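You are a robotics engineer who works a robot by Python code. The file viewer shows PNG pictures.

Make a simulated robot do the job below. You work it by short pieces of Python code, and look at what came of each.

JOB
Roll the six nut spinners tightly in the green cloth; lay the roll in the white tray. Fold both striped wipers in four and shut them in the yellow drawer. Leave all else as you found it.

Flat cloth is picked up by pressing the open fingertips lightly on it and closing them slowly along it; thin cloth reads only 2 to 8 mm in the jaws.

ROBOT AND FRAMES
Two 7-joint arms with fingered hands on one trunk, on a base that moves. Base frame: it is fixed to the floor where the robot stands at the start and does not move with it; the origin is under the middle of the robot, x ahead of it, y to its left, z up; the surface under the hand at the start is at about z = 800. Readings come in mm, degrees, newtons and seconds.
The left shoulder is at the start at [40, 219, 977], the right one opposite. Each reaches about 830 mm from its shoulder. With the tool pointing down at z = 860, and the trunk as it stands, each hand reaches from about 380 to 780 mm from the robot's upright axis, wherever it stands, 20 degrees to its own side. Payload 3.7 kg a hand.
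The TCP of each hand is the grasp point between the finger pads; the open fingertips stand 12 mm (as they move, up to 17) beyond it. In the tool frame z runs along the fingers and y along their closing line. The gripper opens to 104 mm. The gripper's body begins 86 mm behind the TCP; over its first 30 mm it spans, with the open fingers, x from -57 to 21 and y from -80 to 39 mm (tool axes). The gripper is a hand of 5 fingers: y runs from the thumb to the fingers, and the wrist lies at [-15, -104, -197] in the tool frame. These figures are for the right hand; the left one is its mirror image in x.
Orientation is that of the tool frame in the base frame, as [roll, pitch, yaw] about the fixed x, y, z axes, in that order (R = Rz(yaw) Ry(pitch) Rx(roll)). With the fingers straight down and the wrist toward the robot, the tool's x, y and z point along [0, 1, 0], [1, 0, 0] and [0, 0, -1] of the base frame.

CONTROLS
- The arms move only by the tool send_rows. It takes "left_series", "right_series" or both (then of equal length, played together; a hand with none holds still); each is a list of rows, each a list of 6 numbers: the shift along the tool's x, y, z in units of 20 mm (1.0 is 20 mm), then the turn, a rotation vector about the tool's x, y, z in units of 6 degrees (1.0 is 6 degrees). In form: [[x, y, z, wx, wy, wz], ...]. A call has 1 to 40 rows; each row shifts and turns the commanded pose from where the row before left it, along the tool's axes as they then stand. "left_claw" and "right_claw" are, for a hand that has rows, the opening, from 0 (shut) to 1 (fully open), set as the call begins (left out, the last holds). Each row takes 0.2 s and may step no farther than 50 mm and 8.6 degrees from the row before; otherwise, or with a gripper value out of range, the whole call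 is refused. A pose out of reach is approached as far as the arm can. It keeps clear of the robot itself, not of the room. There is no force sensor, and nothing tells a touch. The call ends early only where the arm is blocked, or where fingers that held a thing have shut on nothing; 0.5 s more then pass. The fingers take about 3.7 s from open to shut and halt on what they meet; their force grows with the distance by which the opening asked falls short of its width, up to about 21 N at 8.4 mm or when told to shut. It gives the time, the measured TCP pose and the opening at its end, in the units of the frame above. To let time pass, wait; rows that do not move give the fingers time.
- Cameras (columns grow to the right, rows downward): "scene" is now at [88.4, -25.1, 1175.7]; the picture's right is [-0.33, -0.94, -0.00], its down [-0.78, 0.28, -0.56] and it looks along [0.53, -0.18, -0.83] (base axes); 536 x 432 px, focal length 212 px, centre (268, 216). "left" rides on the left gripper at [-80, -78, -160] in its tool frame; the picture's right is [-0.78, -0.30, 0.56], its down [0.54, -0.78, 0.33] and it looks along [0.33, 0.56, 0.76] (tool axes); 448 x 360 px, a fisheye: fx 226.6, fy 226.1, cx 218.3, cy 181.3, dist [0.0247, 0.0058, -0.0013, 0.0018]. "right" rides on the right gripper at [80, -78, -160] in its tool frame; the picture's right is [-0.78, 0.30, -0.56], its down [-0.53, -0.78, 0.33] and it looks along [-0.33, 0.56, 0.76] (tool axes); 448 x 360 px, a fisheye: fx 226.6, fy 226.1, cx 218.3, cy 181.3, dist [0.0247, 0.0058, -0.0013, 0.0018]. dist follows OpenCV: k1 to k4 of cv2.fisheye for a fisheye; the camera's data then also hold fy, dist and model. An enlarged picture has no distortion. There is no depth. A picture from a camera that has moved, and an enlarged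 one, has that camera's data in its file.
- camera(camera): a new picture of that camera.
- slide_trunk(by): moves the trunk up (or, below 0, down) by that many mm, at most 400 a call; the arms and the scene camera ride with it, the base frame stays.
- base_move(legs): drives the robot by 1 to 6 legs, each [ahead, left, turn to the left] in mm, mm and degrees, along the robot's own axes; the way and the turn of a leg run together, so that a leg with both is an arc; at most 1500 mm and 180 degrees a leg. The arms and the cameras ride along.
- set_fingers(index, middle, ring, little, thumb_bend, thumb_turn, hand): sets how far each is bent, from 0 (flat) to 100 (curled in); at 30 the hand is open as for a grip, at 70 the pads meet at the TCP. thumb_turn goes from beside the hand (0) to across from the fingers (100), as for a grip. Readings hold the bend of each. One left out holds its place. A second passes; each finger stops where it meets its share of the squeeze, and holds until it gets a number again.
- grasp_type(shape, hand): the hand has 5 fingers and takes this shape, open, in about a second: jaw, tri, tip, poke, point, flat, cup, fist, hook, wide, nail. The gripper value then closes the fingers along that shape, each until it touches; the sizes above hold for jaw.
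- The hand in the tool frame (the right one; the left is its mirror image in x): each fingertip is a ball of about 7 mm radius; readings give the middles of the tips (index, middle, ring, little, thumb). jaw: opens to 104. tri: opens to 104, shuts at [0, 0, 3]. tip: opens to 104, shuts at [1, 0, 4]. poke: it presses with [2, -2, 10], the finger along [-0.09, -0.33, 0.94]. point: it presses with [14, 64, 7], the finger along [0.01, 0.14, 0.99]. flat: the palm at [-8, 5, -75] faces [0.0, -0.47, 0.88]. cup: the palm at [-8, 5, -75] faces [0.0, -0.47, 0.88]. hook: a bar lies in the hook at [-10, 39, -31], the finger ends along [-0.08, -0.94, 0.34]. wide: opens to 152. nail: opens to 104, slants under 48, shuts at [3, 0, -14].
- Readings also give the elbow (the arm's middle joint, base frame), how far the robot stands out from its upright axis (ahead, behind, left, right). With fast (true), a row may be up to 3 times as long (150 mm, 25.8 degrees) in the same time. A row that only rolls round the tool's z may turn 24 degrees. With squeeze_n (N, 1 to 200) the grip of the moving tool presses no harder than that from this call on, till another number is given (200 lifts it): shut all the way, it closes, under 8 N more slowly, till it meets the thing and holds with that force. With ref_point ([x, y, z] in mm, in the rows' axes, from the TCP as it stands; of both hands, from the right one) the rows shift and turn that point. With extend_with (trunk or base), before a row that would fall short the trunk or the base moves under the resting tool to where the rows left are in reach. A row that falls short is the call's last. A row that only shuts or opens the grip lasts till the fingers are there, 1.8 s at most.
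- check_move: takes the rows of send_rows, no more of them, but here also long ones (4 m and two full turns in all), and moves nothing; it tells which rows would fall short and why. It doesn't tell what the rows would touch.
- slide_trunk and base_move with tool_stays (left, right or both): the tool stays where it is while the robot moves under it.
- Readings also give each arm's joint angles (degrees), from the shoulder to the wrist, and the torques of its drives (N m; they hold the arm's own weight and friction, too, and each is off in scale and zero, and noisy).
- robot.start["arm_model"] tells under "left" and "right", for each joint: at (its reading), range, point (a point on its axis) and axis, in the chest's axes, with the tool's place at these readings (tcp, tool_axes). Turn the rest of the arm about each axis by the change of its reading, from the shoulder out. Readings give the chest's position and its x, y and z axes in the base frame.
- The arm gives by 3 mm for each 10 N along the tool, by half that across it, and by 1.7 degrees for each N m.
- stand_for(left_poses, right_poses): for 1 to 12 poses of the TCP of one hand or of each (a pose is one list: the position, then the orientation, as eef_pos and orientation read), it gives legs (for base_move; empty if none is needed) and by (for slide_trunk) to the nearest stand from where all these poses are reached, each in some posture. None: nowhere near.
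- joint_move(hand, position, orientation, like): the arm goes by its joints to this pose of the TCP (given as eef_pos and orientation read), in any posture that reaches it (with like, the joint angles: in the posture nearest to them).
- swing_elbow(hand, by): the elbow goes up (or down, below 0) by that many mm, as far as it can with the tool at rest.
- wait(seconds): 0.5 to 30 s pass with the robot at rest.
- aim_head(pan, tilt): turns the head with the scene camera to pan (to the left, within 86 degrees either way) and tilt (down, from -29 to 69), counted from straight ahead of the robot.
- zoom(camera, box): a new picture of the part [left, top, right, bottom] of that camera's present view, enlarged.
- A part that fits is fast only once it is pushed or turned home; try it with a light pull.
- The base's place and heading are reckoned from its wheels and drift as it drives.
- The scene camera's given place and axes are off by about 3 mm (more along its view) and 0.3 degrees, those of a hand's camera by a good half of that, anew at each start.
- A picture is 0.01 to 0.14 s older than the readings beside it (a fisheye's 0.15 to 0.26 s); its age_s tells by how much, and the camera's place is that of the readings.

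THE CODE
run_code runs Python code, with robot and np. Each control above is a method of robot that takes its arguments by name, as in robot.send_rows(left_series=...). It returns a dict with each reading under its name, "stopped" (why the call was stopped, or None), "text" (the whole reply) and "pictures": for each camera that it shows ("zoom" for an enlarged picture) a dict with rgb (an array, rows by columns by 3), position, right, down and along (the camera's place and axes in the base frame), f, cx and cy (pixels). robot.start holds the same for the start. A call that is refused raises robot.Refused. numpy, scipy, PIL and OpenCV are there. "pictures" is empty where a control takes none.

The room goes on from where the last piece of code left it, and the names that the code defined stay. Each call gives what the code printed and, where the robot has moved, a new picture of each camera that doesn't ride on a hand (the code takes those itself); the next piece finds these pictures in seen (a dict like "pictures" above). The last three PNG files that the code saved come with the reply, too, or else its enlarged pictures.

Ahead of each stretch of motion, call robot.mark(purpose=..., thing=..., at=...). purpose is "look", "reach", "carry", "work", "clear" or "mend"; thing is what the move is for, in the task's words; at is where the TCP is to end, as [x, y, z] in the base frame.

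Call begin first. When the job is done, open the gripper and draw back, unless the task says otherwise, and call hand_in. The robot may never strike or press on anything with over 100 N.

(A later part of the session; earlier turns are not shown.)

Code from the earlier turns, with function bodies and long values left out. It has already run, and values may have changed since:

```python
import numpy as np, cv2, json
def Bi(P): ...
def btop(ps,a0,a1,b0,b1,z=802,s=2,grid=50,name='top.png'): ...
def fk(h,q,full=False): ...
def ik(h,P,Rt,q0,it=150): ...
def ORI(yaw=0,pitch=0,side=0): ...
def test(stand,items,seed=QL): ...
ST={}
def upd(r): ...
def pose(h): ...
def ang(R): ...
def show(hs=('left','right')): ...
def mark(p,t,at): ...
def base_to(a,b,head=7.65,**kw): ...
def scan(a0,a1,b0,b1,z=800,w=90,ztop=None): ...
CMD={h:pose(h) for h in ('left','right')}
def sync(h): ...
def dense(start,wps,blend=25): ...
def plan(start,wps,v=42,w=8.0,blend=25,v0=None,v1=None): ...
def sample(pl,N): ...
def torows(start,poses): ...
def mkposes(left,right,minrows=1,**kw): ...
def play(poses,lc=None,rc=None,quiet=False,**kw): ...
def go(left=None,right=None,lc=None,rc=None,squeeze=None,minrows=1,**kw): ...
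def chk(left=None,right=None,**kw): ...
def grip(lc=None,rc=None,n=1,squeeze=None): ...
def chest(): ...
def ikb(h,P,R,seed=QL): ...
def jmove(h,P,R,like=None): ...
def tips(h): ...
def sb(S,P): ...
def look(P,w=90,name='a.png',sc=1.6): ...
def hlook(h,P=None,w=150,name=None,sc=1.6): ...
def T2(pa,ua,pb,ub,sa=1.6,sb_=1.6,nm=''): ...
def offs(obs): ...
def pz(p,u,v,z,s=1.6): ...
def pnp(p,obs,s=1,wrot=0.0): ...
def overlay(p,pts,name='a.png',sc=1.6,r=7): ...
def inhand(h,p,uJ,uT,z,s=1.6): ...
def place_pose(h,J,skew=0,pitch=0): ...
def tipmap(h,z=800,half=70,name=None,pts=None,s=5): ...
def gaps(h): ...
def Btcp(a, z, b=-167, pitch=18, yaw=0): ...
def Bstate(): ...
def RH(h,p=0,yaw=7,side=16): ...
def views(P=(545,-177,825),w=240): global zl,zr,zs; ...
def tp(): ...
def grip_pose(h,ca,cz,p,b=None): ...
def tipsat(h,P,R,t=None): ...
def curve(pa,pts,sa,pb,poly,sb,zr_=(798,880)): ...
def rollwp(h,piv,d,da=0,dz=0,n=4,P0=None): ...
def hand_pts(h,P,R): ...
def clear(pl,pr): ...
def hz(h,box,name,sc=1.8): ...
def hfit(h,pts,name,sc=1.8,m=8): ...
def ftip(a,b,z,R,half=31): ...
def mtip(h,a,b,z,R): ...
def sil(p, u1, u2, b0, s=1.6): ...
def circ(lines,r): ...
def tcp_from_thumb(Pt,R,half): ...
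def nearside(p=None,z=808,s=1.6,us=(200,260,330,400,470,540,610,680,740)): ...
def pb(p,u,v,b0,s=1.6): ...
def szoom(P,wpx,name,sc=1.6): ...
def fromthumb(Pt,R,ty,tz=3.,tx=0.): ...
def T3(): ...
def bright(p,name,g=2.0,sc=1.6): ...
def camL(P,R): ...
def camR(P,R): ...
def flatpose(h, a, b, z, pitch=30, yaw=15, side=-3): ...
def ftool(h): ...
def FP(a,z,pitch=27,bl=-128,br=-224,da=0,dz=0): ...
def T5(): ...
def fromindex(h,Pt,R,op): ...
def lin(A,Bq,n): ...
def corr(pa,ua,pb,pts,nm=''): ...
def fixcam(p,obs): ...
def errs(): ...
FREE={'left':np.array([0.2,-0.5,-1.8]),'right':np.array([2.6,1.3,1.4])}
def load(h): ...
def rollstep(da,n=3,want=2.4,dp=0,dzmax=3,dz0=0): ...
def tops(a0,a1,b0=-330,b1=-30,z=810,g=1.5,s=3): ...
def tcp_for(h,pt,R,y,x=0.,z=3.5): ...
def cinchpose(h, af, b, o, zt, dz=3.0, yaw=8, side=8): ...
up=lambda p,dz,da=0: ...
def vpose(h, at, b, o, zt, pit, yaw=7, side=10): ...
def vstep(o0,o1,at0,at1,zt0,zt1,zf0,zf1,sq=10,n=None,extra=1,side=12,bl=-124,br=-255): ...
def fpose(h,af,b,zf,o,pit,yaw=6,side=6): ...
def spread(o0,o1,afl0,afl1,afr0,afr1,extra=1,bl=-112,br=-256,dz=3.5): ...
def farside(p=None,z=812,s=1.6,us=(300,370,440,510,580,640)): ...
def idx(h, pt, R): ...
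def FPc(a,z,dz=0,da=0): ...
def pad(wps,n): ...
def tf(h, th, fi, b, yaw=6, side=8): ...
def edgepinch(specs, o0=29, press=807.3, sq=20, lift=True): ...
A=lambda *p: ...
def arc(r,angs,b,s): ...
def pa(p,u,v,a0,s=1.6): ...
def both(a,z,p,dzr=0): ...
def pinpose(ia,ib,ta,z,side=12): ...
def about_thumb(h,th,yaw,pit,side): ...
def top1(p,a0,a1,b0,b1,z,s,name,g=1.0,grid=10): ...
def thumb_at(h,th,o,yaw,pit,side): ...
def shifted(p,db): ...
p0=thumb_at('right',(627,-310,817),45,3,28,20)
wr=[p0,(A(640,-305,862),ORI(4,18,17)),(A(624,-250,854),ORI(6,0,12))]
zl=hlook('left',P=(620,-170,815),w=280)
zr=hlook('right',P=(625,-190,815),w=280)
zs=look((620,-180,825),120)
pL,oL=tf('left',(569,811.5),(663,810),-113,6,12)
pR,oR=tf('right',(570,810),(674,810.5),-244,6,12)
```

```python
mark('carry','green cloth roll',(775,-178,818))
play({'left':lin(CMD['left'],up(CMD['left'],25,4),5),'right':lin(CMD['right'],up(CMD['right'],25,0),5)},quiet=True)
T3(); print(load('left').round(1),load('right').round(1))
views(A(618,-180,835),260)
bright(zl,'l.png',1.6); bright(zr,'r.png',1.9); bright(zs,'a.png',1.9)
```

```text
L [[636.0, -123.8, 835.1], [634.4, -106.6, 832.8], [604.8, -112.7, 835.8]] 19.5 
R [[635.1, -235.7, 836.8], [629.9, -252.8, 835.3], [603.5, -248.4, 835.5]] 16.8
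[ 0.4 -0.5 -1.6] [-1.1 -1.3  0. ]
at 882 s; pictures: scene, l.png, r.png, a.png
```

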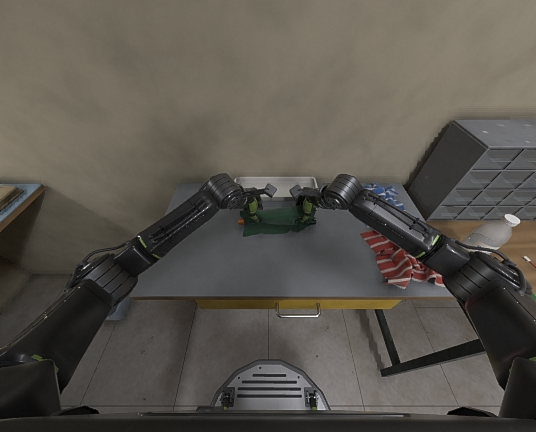

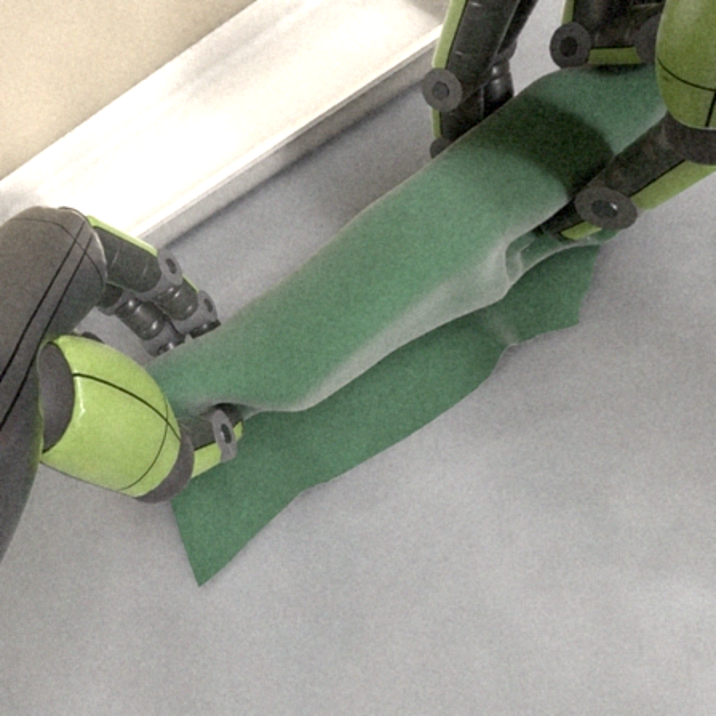

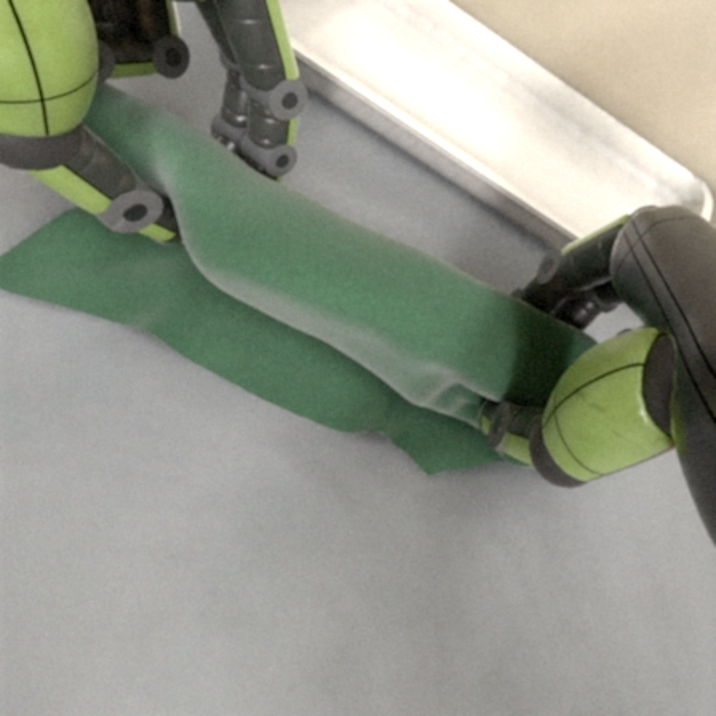

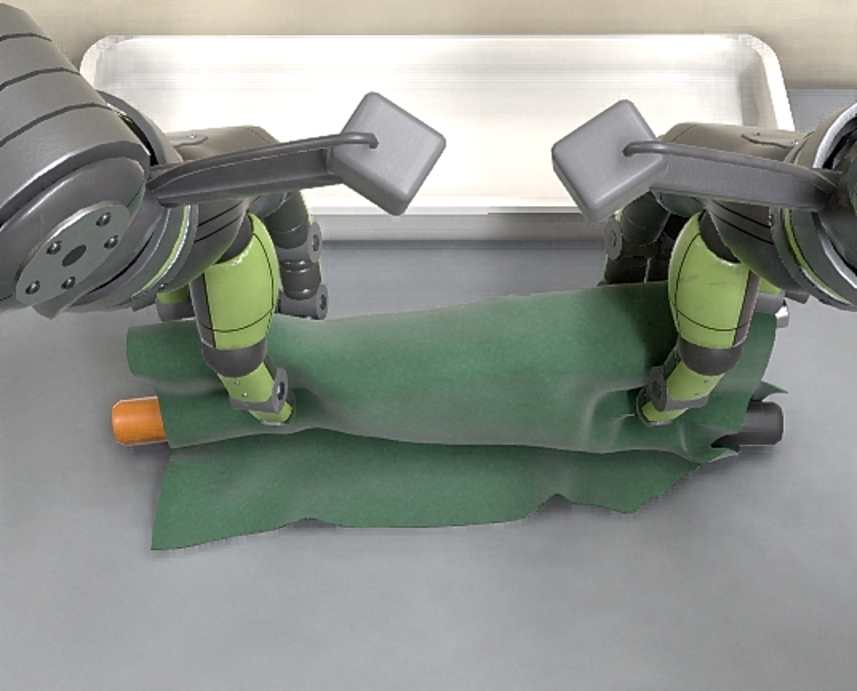

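```python
for nm,uv in (('orange',(135,421)),('black',(765,423)),('corner',(787,391)),('socket',(783,315))):
    print(nm,[np.round(pz(zs,*uv,z),0) for z in (812,)],np.round(pa(zs,*uv,618),0))
z1=look((618,-65,820),40,name='a.png'); z2=look((618,-290,820),40,name='b.png')
bright(z1,'a.png',2.0); bright(z2,'b.png',2.0)
zl=hlook('left',P=(615,-270,820),w=90); bright(zl,'l.png',1.9)
```

```text
orange [array([617., -56., 812.])] [618. -56. 811.]
black [array([ 616., -303.,  812.])] [ 618. -304.  810.]
corner [array([ 633., -314.,  812.])] [ 618. -309.  829.]
socket [array([ 674., -319.,  812.])] [ 618. -300.  871.]
at 882 s; pictures: a.png, b.png, l.png
```

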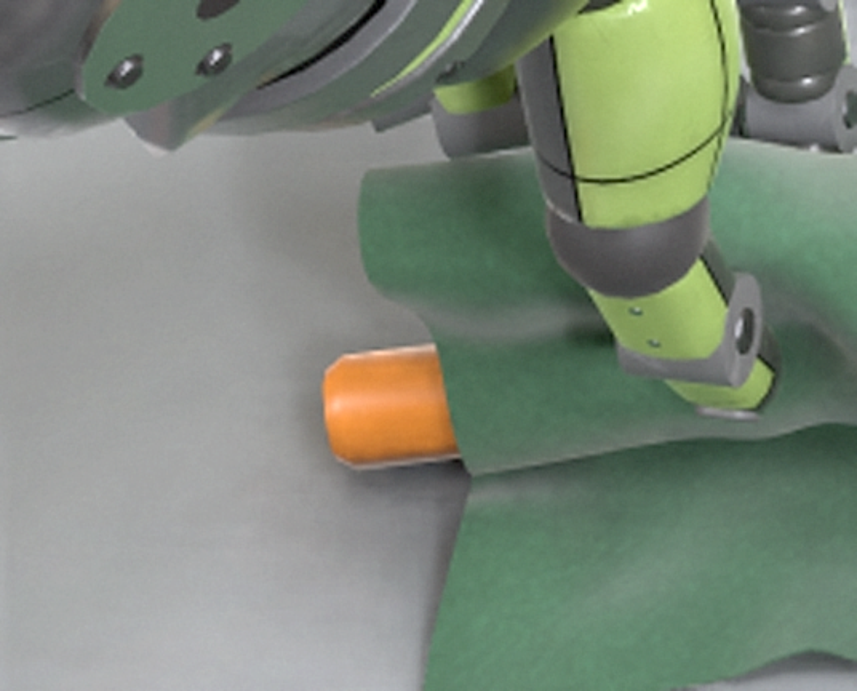

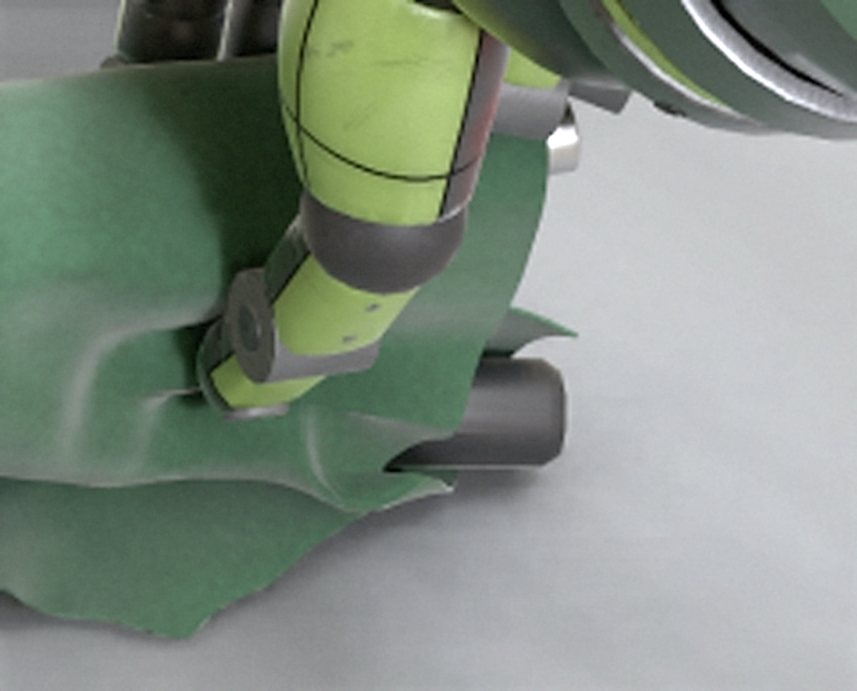

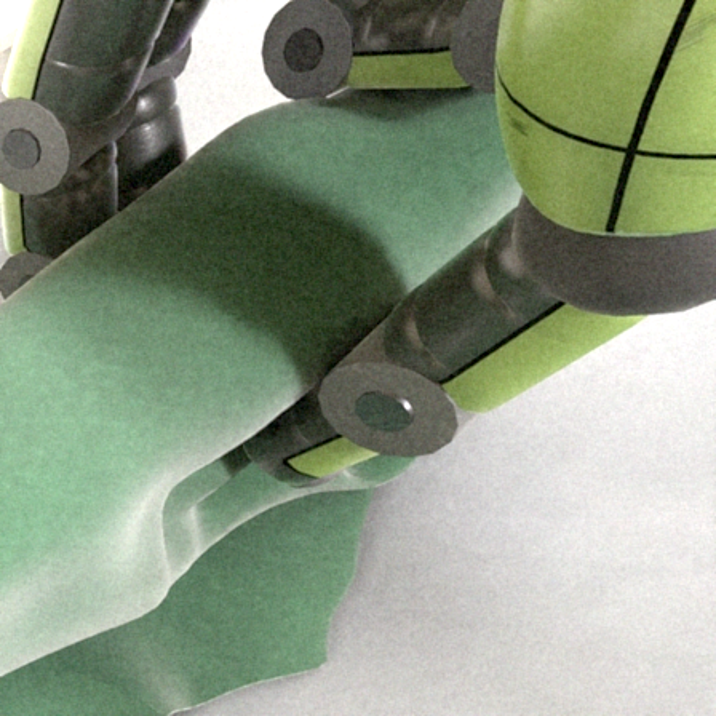

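```python
play({'left':lin(CMD['left'],up(CMD['left'],18,6),4),'right':lin(CMD['right'],up(CMD['right'],18,6),4)},quiet=True)
T3(); print(load('left').round(1),load('right').round(1))
zs=look((622,-178,835),105); z1=look((622,-65,830),40,name='c.png'); z2=look((622,-290,830),40,name='b.png')
bright(zs,'a.png',2.0); bright(z1,'c.png',2.0); bright(z2,'b.png',2.0)
```

```text
L [[642.3, -123.9, 852.7], [638.8, -105.7, 848.8], [610.3, -111.5, 852.7]] 17.6 
R [[640.6, -235.9, 853.7], [637.6, -253.4, 853.9], [609.8, -248.2, 853.0]] 17.2
[ 0.7 -0.5 -2. ] [-0.8 -1.2 -0.5]
at 884 s; pictures: scene, a.png, c.png, b.png
```

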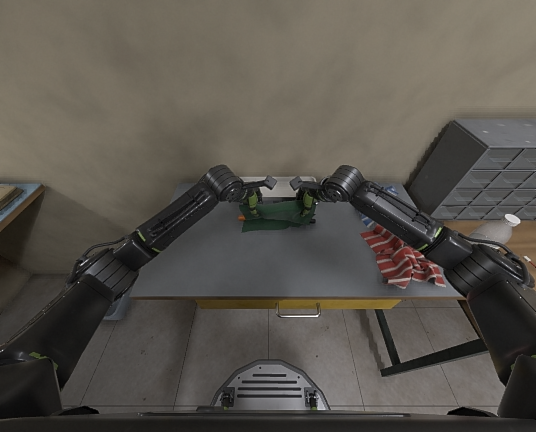

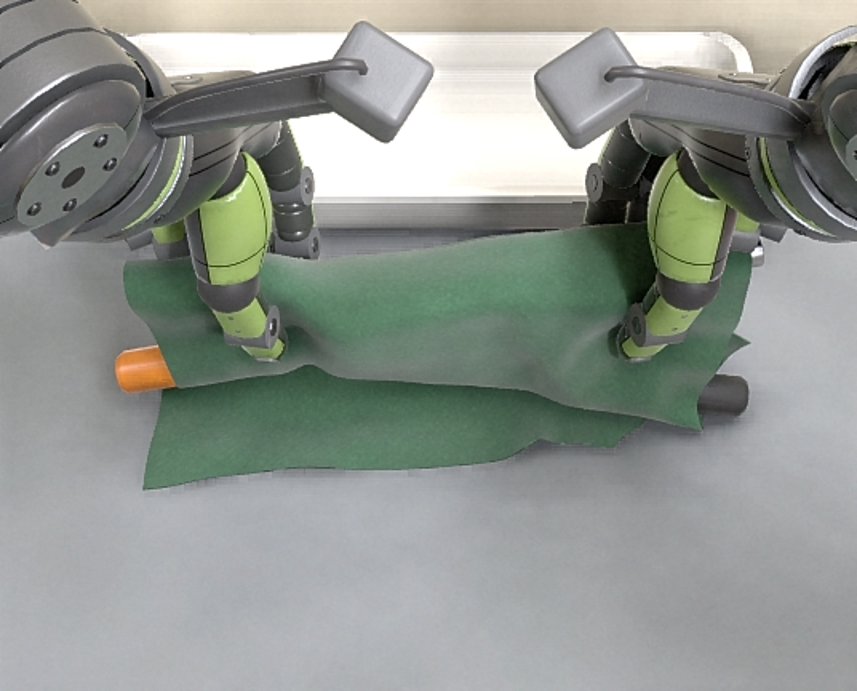

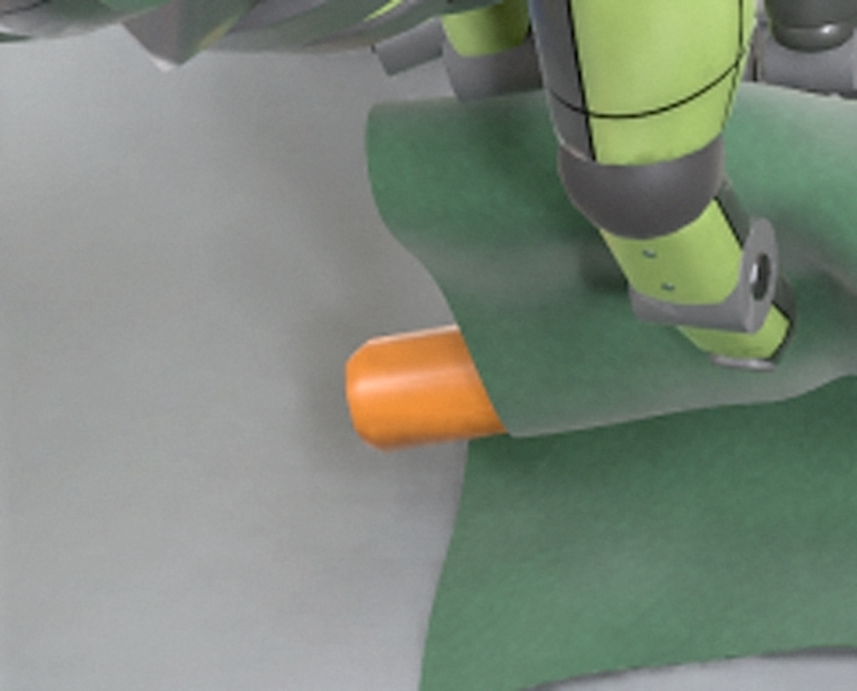

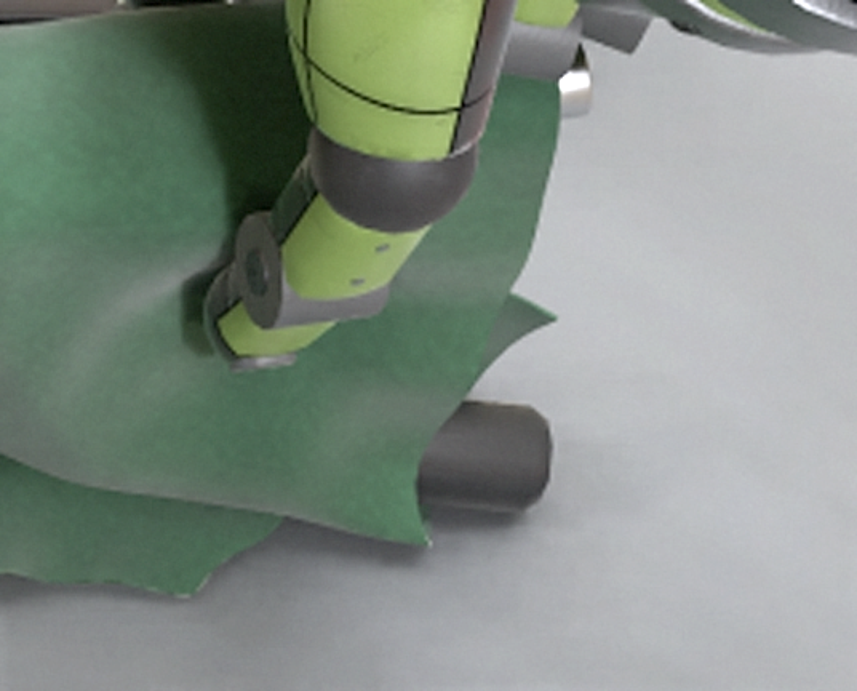

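```python
mark('mend','green cloth roll',(640,-180,826))
L0=CMD['left']; R0=CMD['right']
pl=[up(L0,dz,da) for dz,da in ((-5,2),(-11,5),(-17,7),(-23,9),(-28,11),(-32,12))]
pr=[up(R0,dz,da) for dz,da in ((-4,4),(-9,9),(-14,13),(-19,16),(-24,18),(-28,19))]
play({'left':pl,'right':pr},quiet=True)
T3(); print(load('left').round(1),load('right').round(1))
views(A(630,-180,820),260)
bright(zl,'l.png',1.6); bright(zr,'r.png',1.9); bright(zs,'a.png',1.9)
```

```text
L [[653.1, -123.6, 824.8], [652.6, -106.6, 821.8], [623.2, -112.6, 824.9]] 17.9 
R [[657.1, -235.9, 827.6], [656.0, -253.7, 826.4], [634.8, -247.3, 828.4]] 16.4
[ 0.8 -0.9  1.8] [-1.4 -1.5  0. ]
at 886 s; pictures: scene, l.png, r.png, a.png
```

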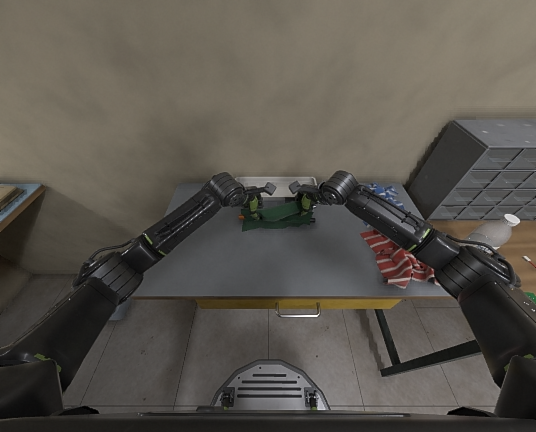

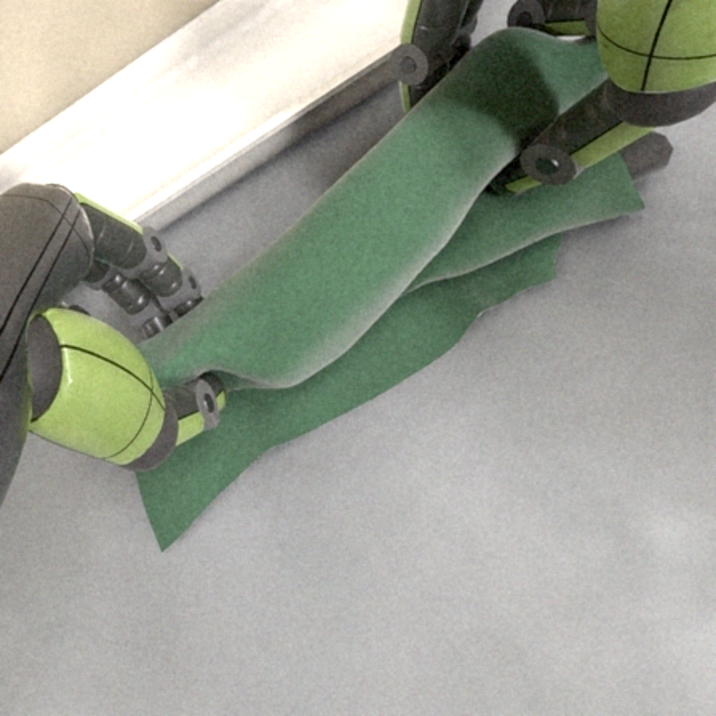

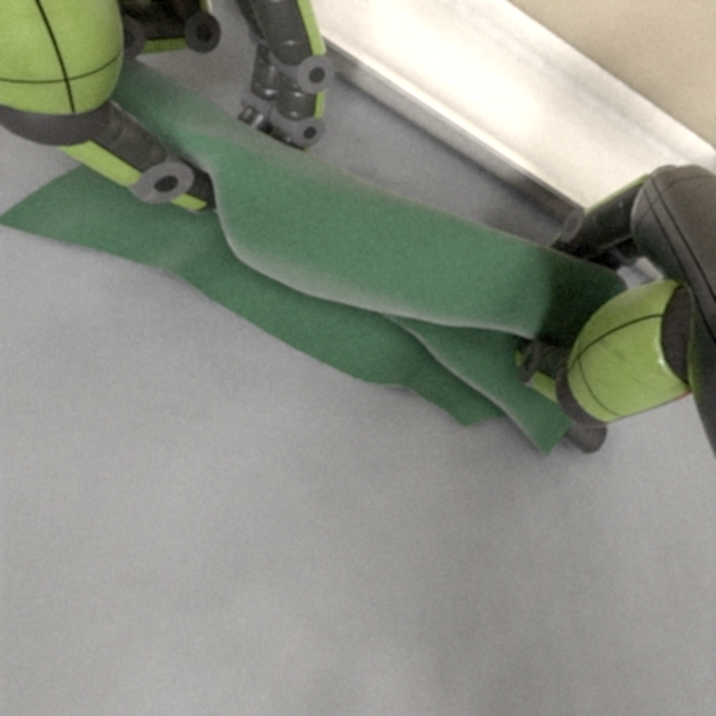

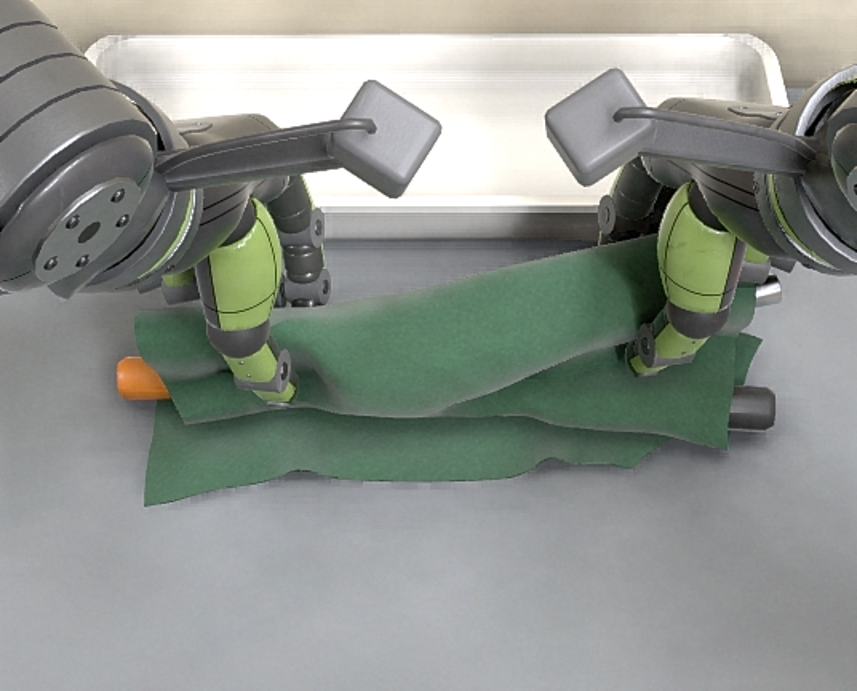

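```python
mark('clear','green cloth roll',(640,-113,862))
pl=[]
for k in range(1,6):
    t=k/5
    p,o=tf('left',(623-12*t,823.5),(653+17*t,822-6*t),-114,6,12); pl.append(p)
print(o)
play({'left':pl},lc=o,quiet=True)
mark('reach','green cloth tail',(582,-150,860))
w=[(A(636,-112,845),ORI(-8,-4,-10)),(A(620,-115,868),ORI(-25,0,-4)),(A(582,-150,864),ORI(-84,0,8))]
ps=mkposes(w,None,12); print(min(clear(p,CMD['right']) for p in ps['left']))
play(ps,lc=70)
upd(robot.grasp_type(shape='tip',hand='left'))
zr=hlook('right',P=(615,-190,812),w=260); zs=look((620,-180,812),110); zl=hlook('left',P=(610,-215,812),w=240)
tops(540,700,-330,-30,z=803,s=3)
```

```text
43.97478457295999
-6.351570955174449
left 12 rows -> [ 582.5 -150.2  862.6] [-84.2   0.1   8.1] err [ 0.5 -0.2 -1.4] 0.2 open 69.8
at 892 s; pictures: scene, t1.png, t2.png, t3.png
```

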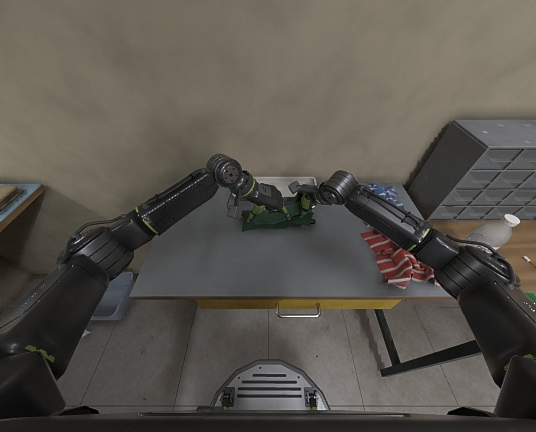

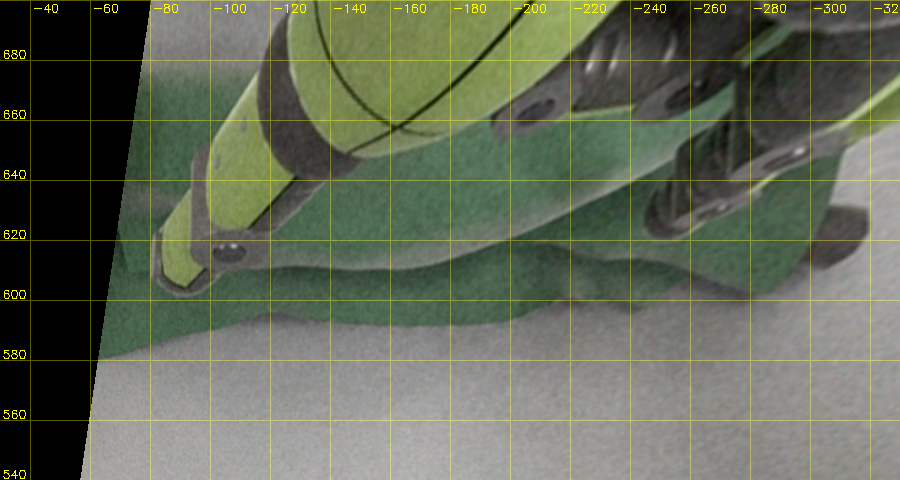

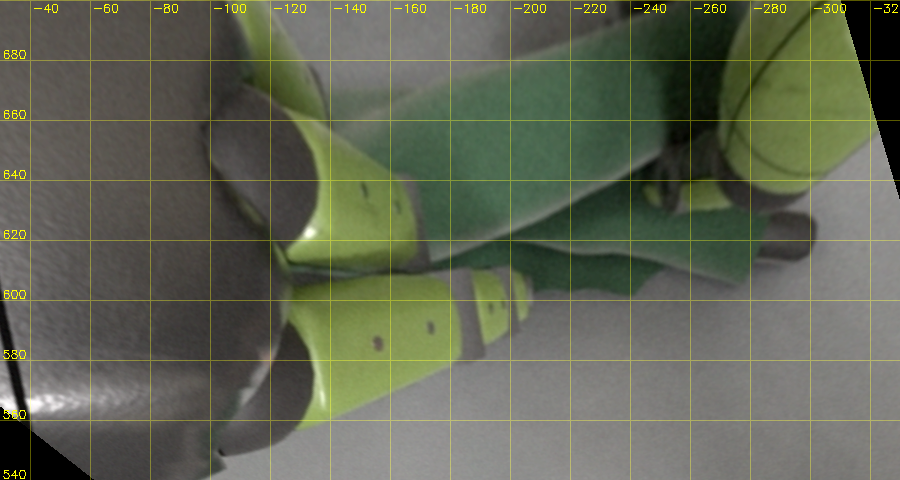

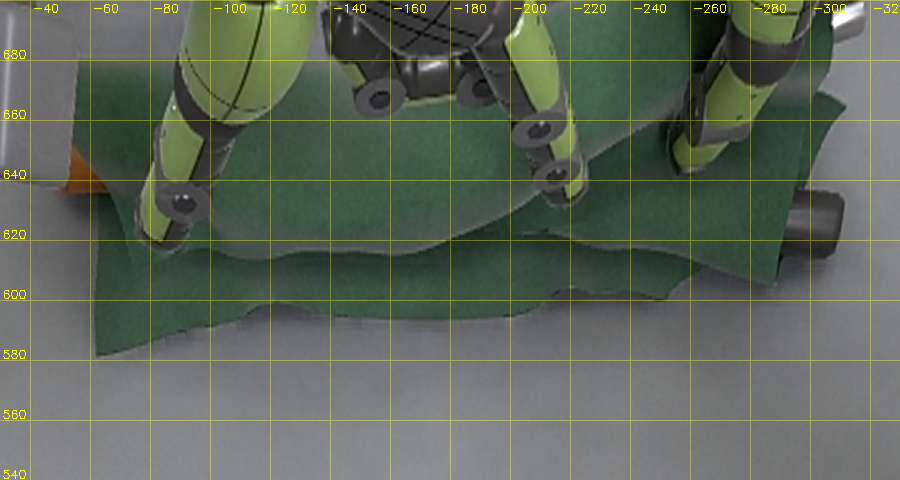

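```python
w=[pinpose(592,-224,586,832),pinpose(594,-228,588,815),pinpose(605.5,-229,600.5,813),pinpose(605.5,-229,600.5,804.5)]
print([round(clear(p,CMD['right']),1) for p in w], ang(w[-1][1]))
ps=lin(CMD['left'],w[0],3)+lin(w[0],w[1],2)+lin(w[1],w[2],2)+lin(w[2],w[3],3)+[w[3]]
print(min(clear(p,CMD['right']) for p in ps))
print(robot.check_move(left_series=torows(CMD['left'],ps))['text'][:300])
```

```text
[np.float64(15.0), np.float64(13.6), np.float64(12.9), np.float64(8.7)] [-87.5   0.   12. ]
2.87777823506552
every row is in reach
left fingertips at the last pose, as now bent (base frame): [[632.0, -148.0, 803.0], [619.0, -87.0, 852.0], [632.0, -81.0, 864.0], [642.0, -78.0, 873.0], [611.0, -31.0, 803.0]]
at 894 s; pictures: scene
```

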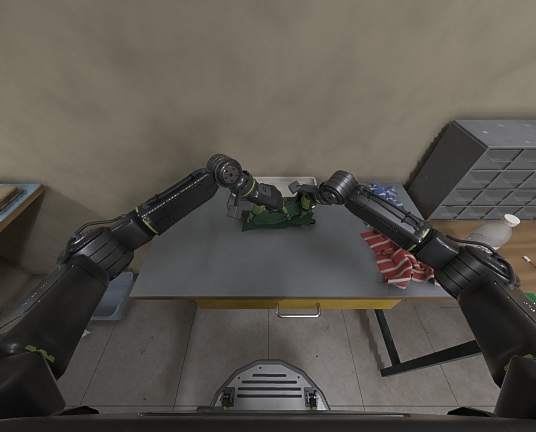

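```python
mark('work','green cloth tail',w[-1][0])
play({'left':ps},lc=104)
print(tips('left')[[0,4]].round(1),load('left').round(1),ST['left_opening'])
zr=hlook('right',P=(615,-220,812),w=200); zs=look((620,-200,812),100); zl=hlook('left',P=(605,-200,812),w=220)
bright(zl,'l.png',1.6); bright(zr,'r.png',1.9); bright(zs,'a.png',1.9)
```

```text
left 11 rows -> [ 602.8 -172.8  808.1] [-87.7   0.1  12.2] err [-0.8 -1.3  2.2] 0.3 open 98.3
[[ 605.8 -231.1  806.2]
 [ 600.6 -111.1  807. ]] [-0.6 -1.6  2. ] 98.3
at 896 s; pictures: scene, l.png, r.png, a.png
```

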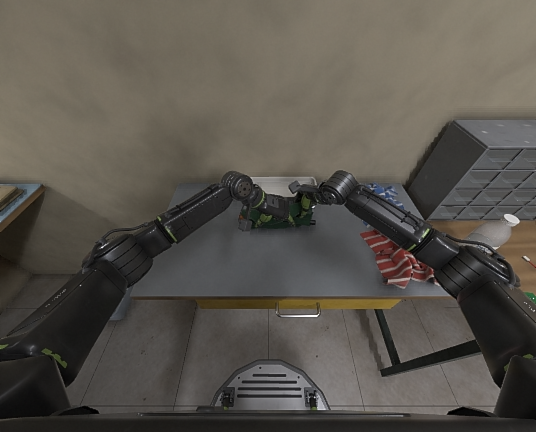

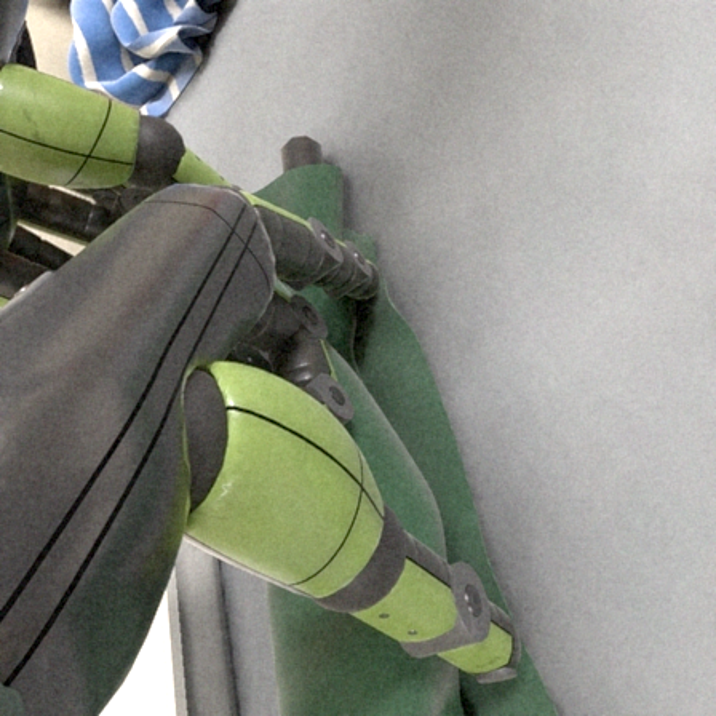

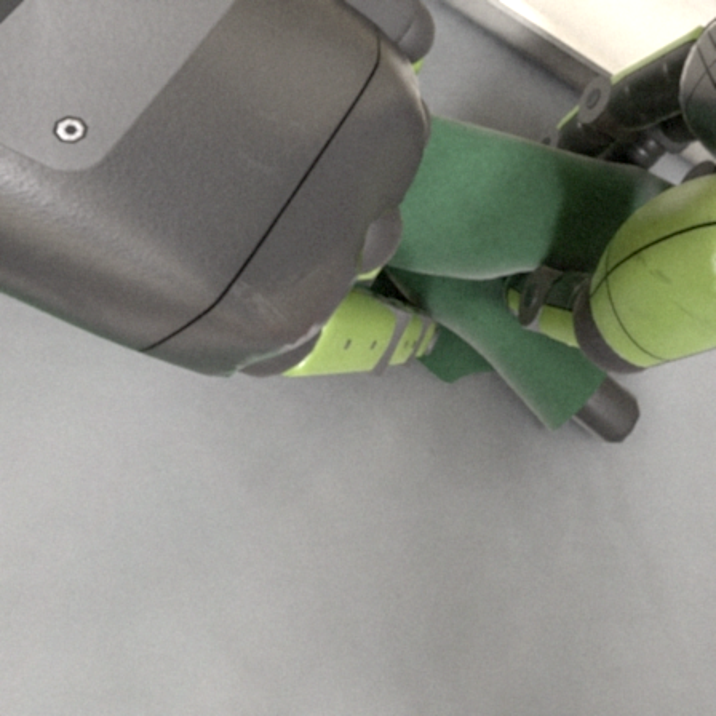

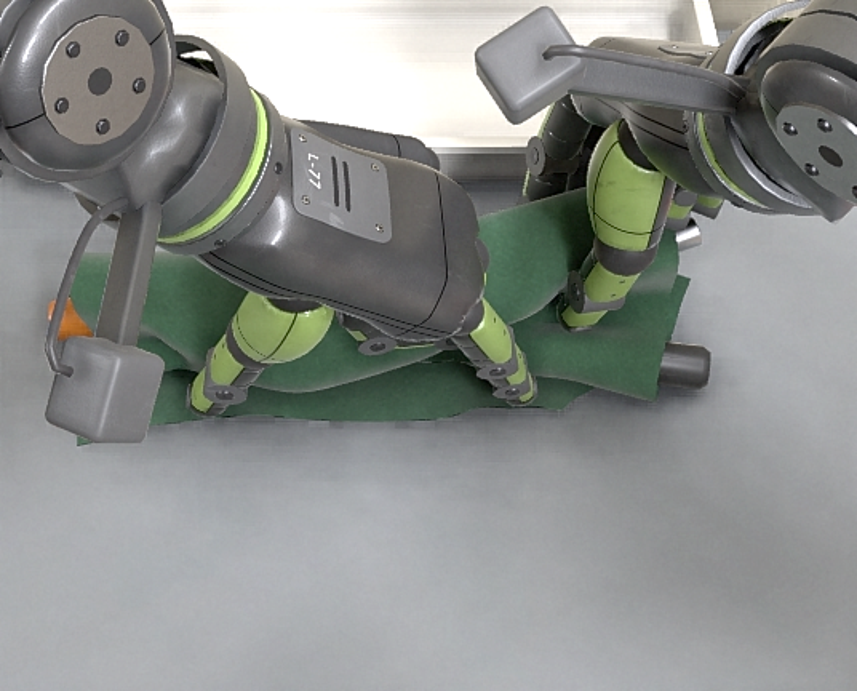

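```python
mark('clear','green cloth roll',(660,-300,862))
pr=[]
for k in range(1,7):
    t=k/6
    p,o=tf('right',(634-2*t,828),(657+34*t,826-12*t),-246,6,12); pr.append(p)
print(o, min(clear(CMD['left'],p) for p in pr))
play({'right':pr+pr[-1:]},rc=o,quiet=True)
w=[(A(660,-250,850),ORI(6,-8,14)),(A(658,-290,868),ORI(4,4,20)),(A(660,-322,858),ORI(3,8,22))]
ps=mkposes(None,w,8); print(min(clear(CMD['left'],p) for p in ps['right']))
play(ps)
zr=hlook('right',P=(650,-295,815),w=130); zs=look((650,-295,815),45)
bright(zr,'r.png',1.9); bright(zs,'a.png',1.9)
```

```text
45.13827174318213 9.701792261315553
19.637790960866546
right 8 rows -> [ 658.1 -322.9  858.4] [ 3.1  7.9 21.9] err [-1.9 -0.9  0.4] 0.2 open 45.2
at 902 s; pictures: scene, r.png, a.png
```

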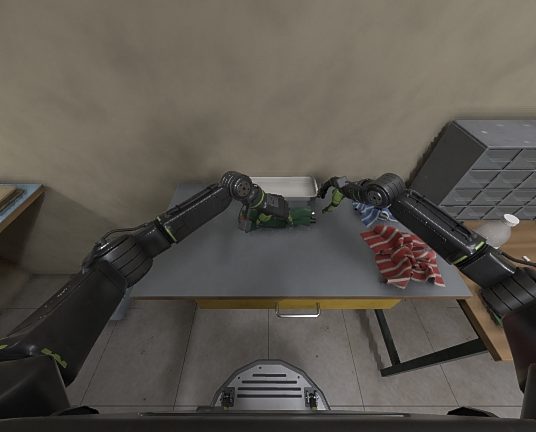

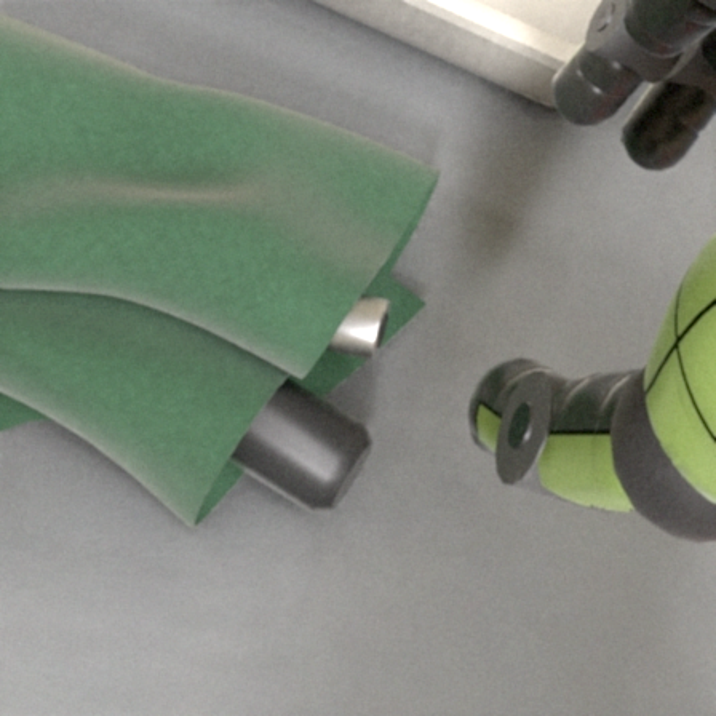

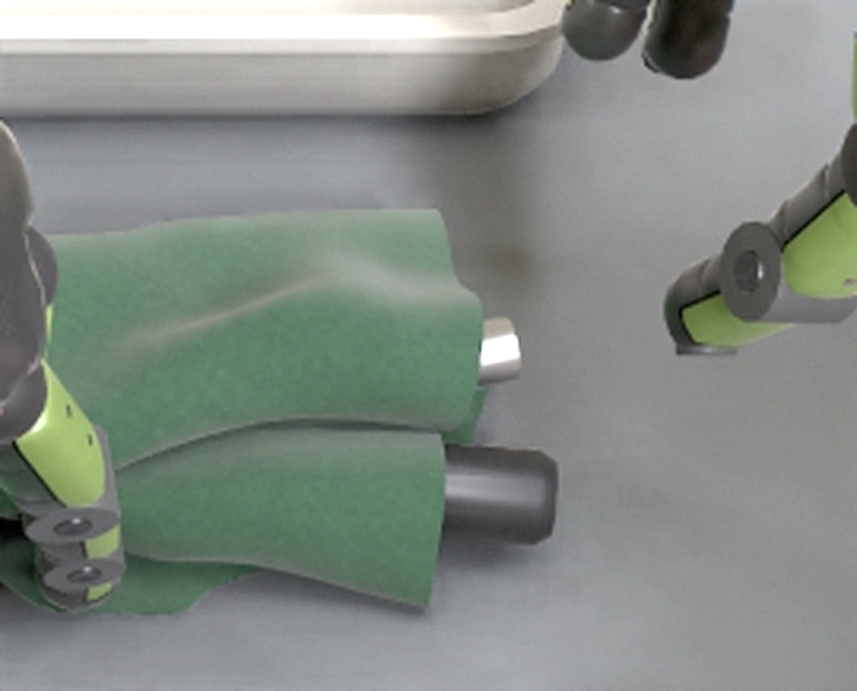

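```python
q=shifted(zr,-9)
top1(q,590,710,-345,-245,804,7,'t1.png',g=1.9); top1(zs,590,710,-345,-245,804,7,'t2.png',g=1.9)
T2(q,(380,328),zs,(517,349),nm='socket'); T2(q,(438,172),zs,(440,211),nm='rear top'); T2(q,(197,524),zs,(426,608),nm='front edge'); T2(q,(303,378),zs,(455,429),nm='pleat');T2(q,(352,470),zs,(553,496),nm='black')
print(pz(q,425,303,804),pz(q,425,303,808), Bi(q['position']))
```

```text
socket [ 641.1 -303.7  829.8] [1. 1.]
rear top [ 683.  -297.4  821.5] [0.3 0.3]
front edge [ 605.5 -287.5  800.4] [0.6 0.6]
pleat [ 631.4 -293.6  818.6] [0.3 0.3]
black [ 621.4 -309.9  812.5] [1. 1.]
[ 662.59447592 -306.37762234  804.        ] [ 660.66187719 -306.67766351  808.        ] [ 556.05997085 -322.91739171 1024.5       ]
at 902 s; pictures: t1.png, t2.png
```

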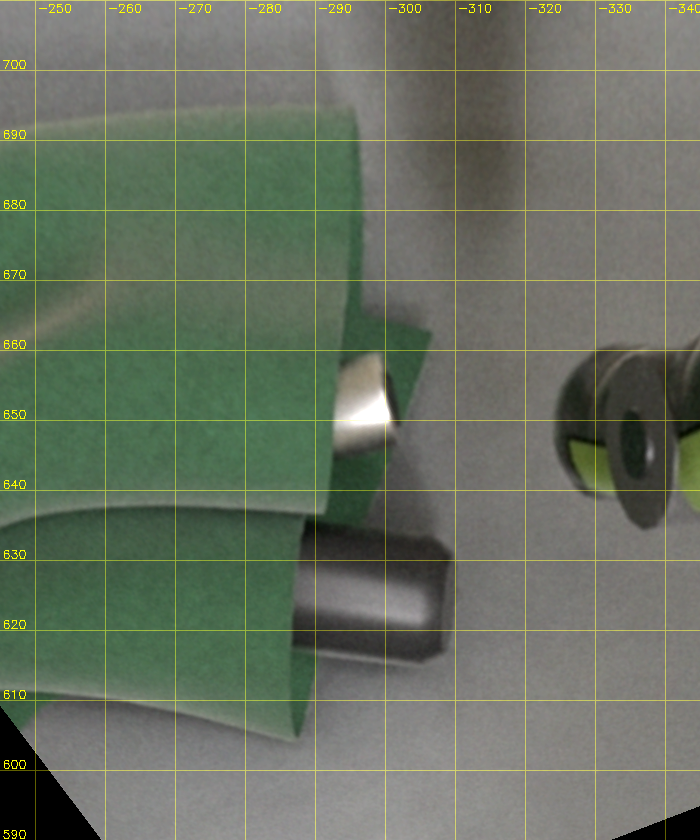

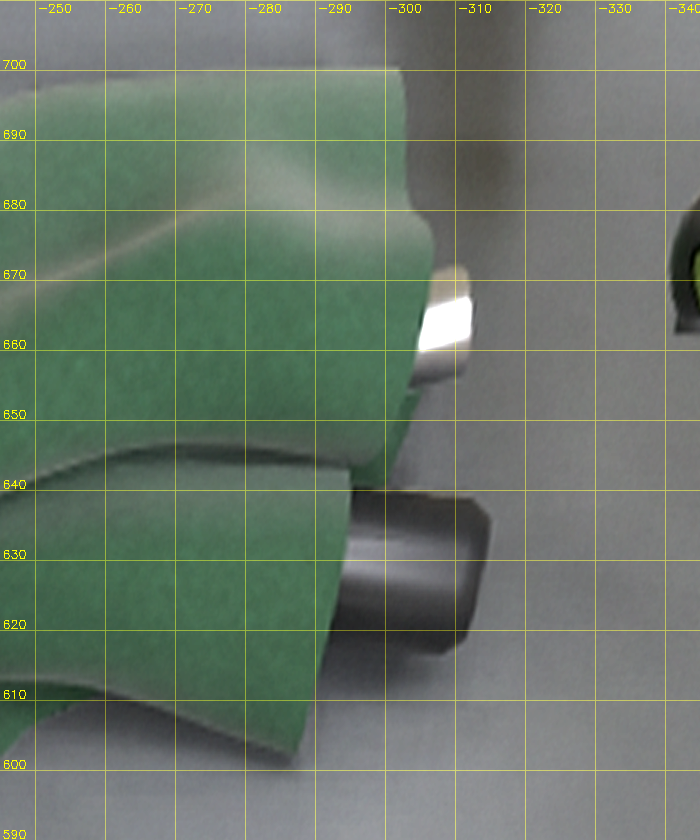

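```python
upd(robot.grasp_type(shape='poke',hand='right'))
print(np.round(ST['right_fingertips'],1)); show()
def pokepose(h,pt,R): return np.array(pt,float)-R@np.array(ST[h+'_fingertips'])[0]-FREE[h],R
Rk=ORI(0,18,22)
p=pokepose('right',(660,-294.5,807),Rk); print(p[0], (p[0]+np.array(ST['right_fingertips'])@Rk.T).round(0), clear(CMD['left'],p))
```

```text
[[  2.1   3.9   4.3]
 [ -9.3  -2.5 -44.7]
 [-25.4  -7.1 -51.5]
 [-40.1  -7.7 -57.5]
 [ 10.   -1.1 -36.8]]
left [ 604.  -172.9  809.3] [-87.6   0.5  12.1] open 85.0 tip q [ 58.  16. -63.  73.  73. -60. -48.] elb [363. 139. 990.]
right [ 657.9 -322.4  858.5] [ 3.2  7.9 21.9] open 0.0 poke q [ 49.  43. -52.  90.  52. -48.  42.] elb [ 285. -572.  997.]
t 905.4 base [  57.3 -149.5] 7.5 chest z 1146.4
[ 655.80195823 -298.15789445  808.6384207 ] [[ 660. -295.  807.]
 [ 642. -324.  844.]
 [ 637. -341.  843.]
 [ 637. -357.  843.]
 [ 643. -303.  844.]] 55.433935272640966
at 905 s; pictures: scene
```

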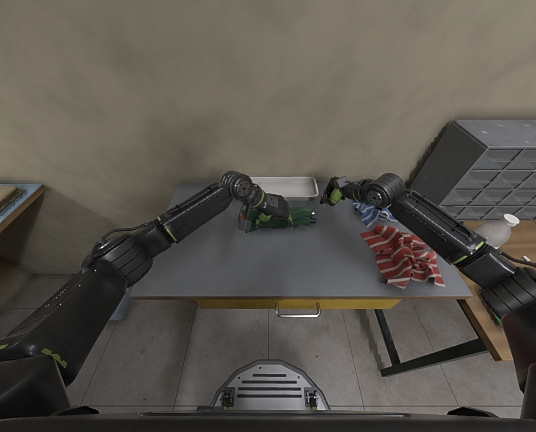

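```python
Rk=ORI(0,10,27)
p1=pokepose('right',(661,-299,835),Rk); p2=pokepose('right',(661,-295,815),Rk)
mark('reach','green cloth inner corner',p2[0])
play({'right':lin(CMD['right'],p1,3)+lin(p1,p2,3)+[p2]})
print(tips('right').round(1), tips('left')[[0,4]].round(1), load('left').round(1))
zr=hlook('right',P=(655,-292,810),w=90); zs=look((655,-300,815),36)
bright(zr,'r.png',2.0); bright(zs,'a.png',2.0); top1(zr,620,700,-325,-255,804,9,'t1.png',g=2.0)
```

```text
right 7 rows -> [ 655.2 -299.6  816.3] [ 0.1 10.  26.7] err [-2.  -0.7 -0.7] 0.3 open 0.0
[[ 655.9 -295.6  814.7]
 [ 644.5 -329.1  852.6]
 [ 642.5 -347.7  852.3]
 [ 640.2 -360.4  852.8]
 [ 645.2 -313.   854.2]] [[ 606.7 -224.4  806.1]
 [ 600.4 -118.8  807.1]] [ 0.6 -2.1  3.2]
at 908 s; pictures: scene, r.png, a.png, t1.png
```

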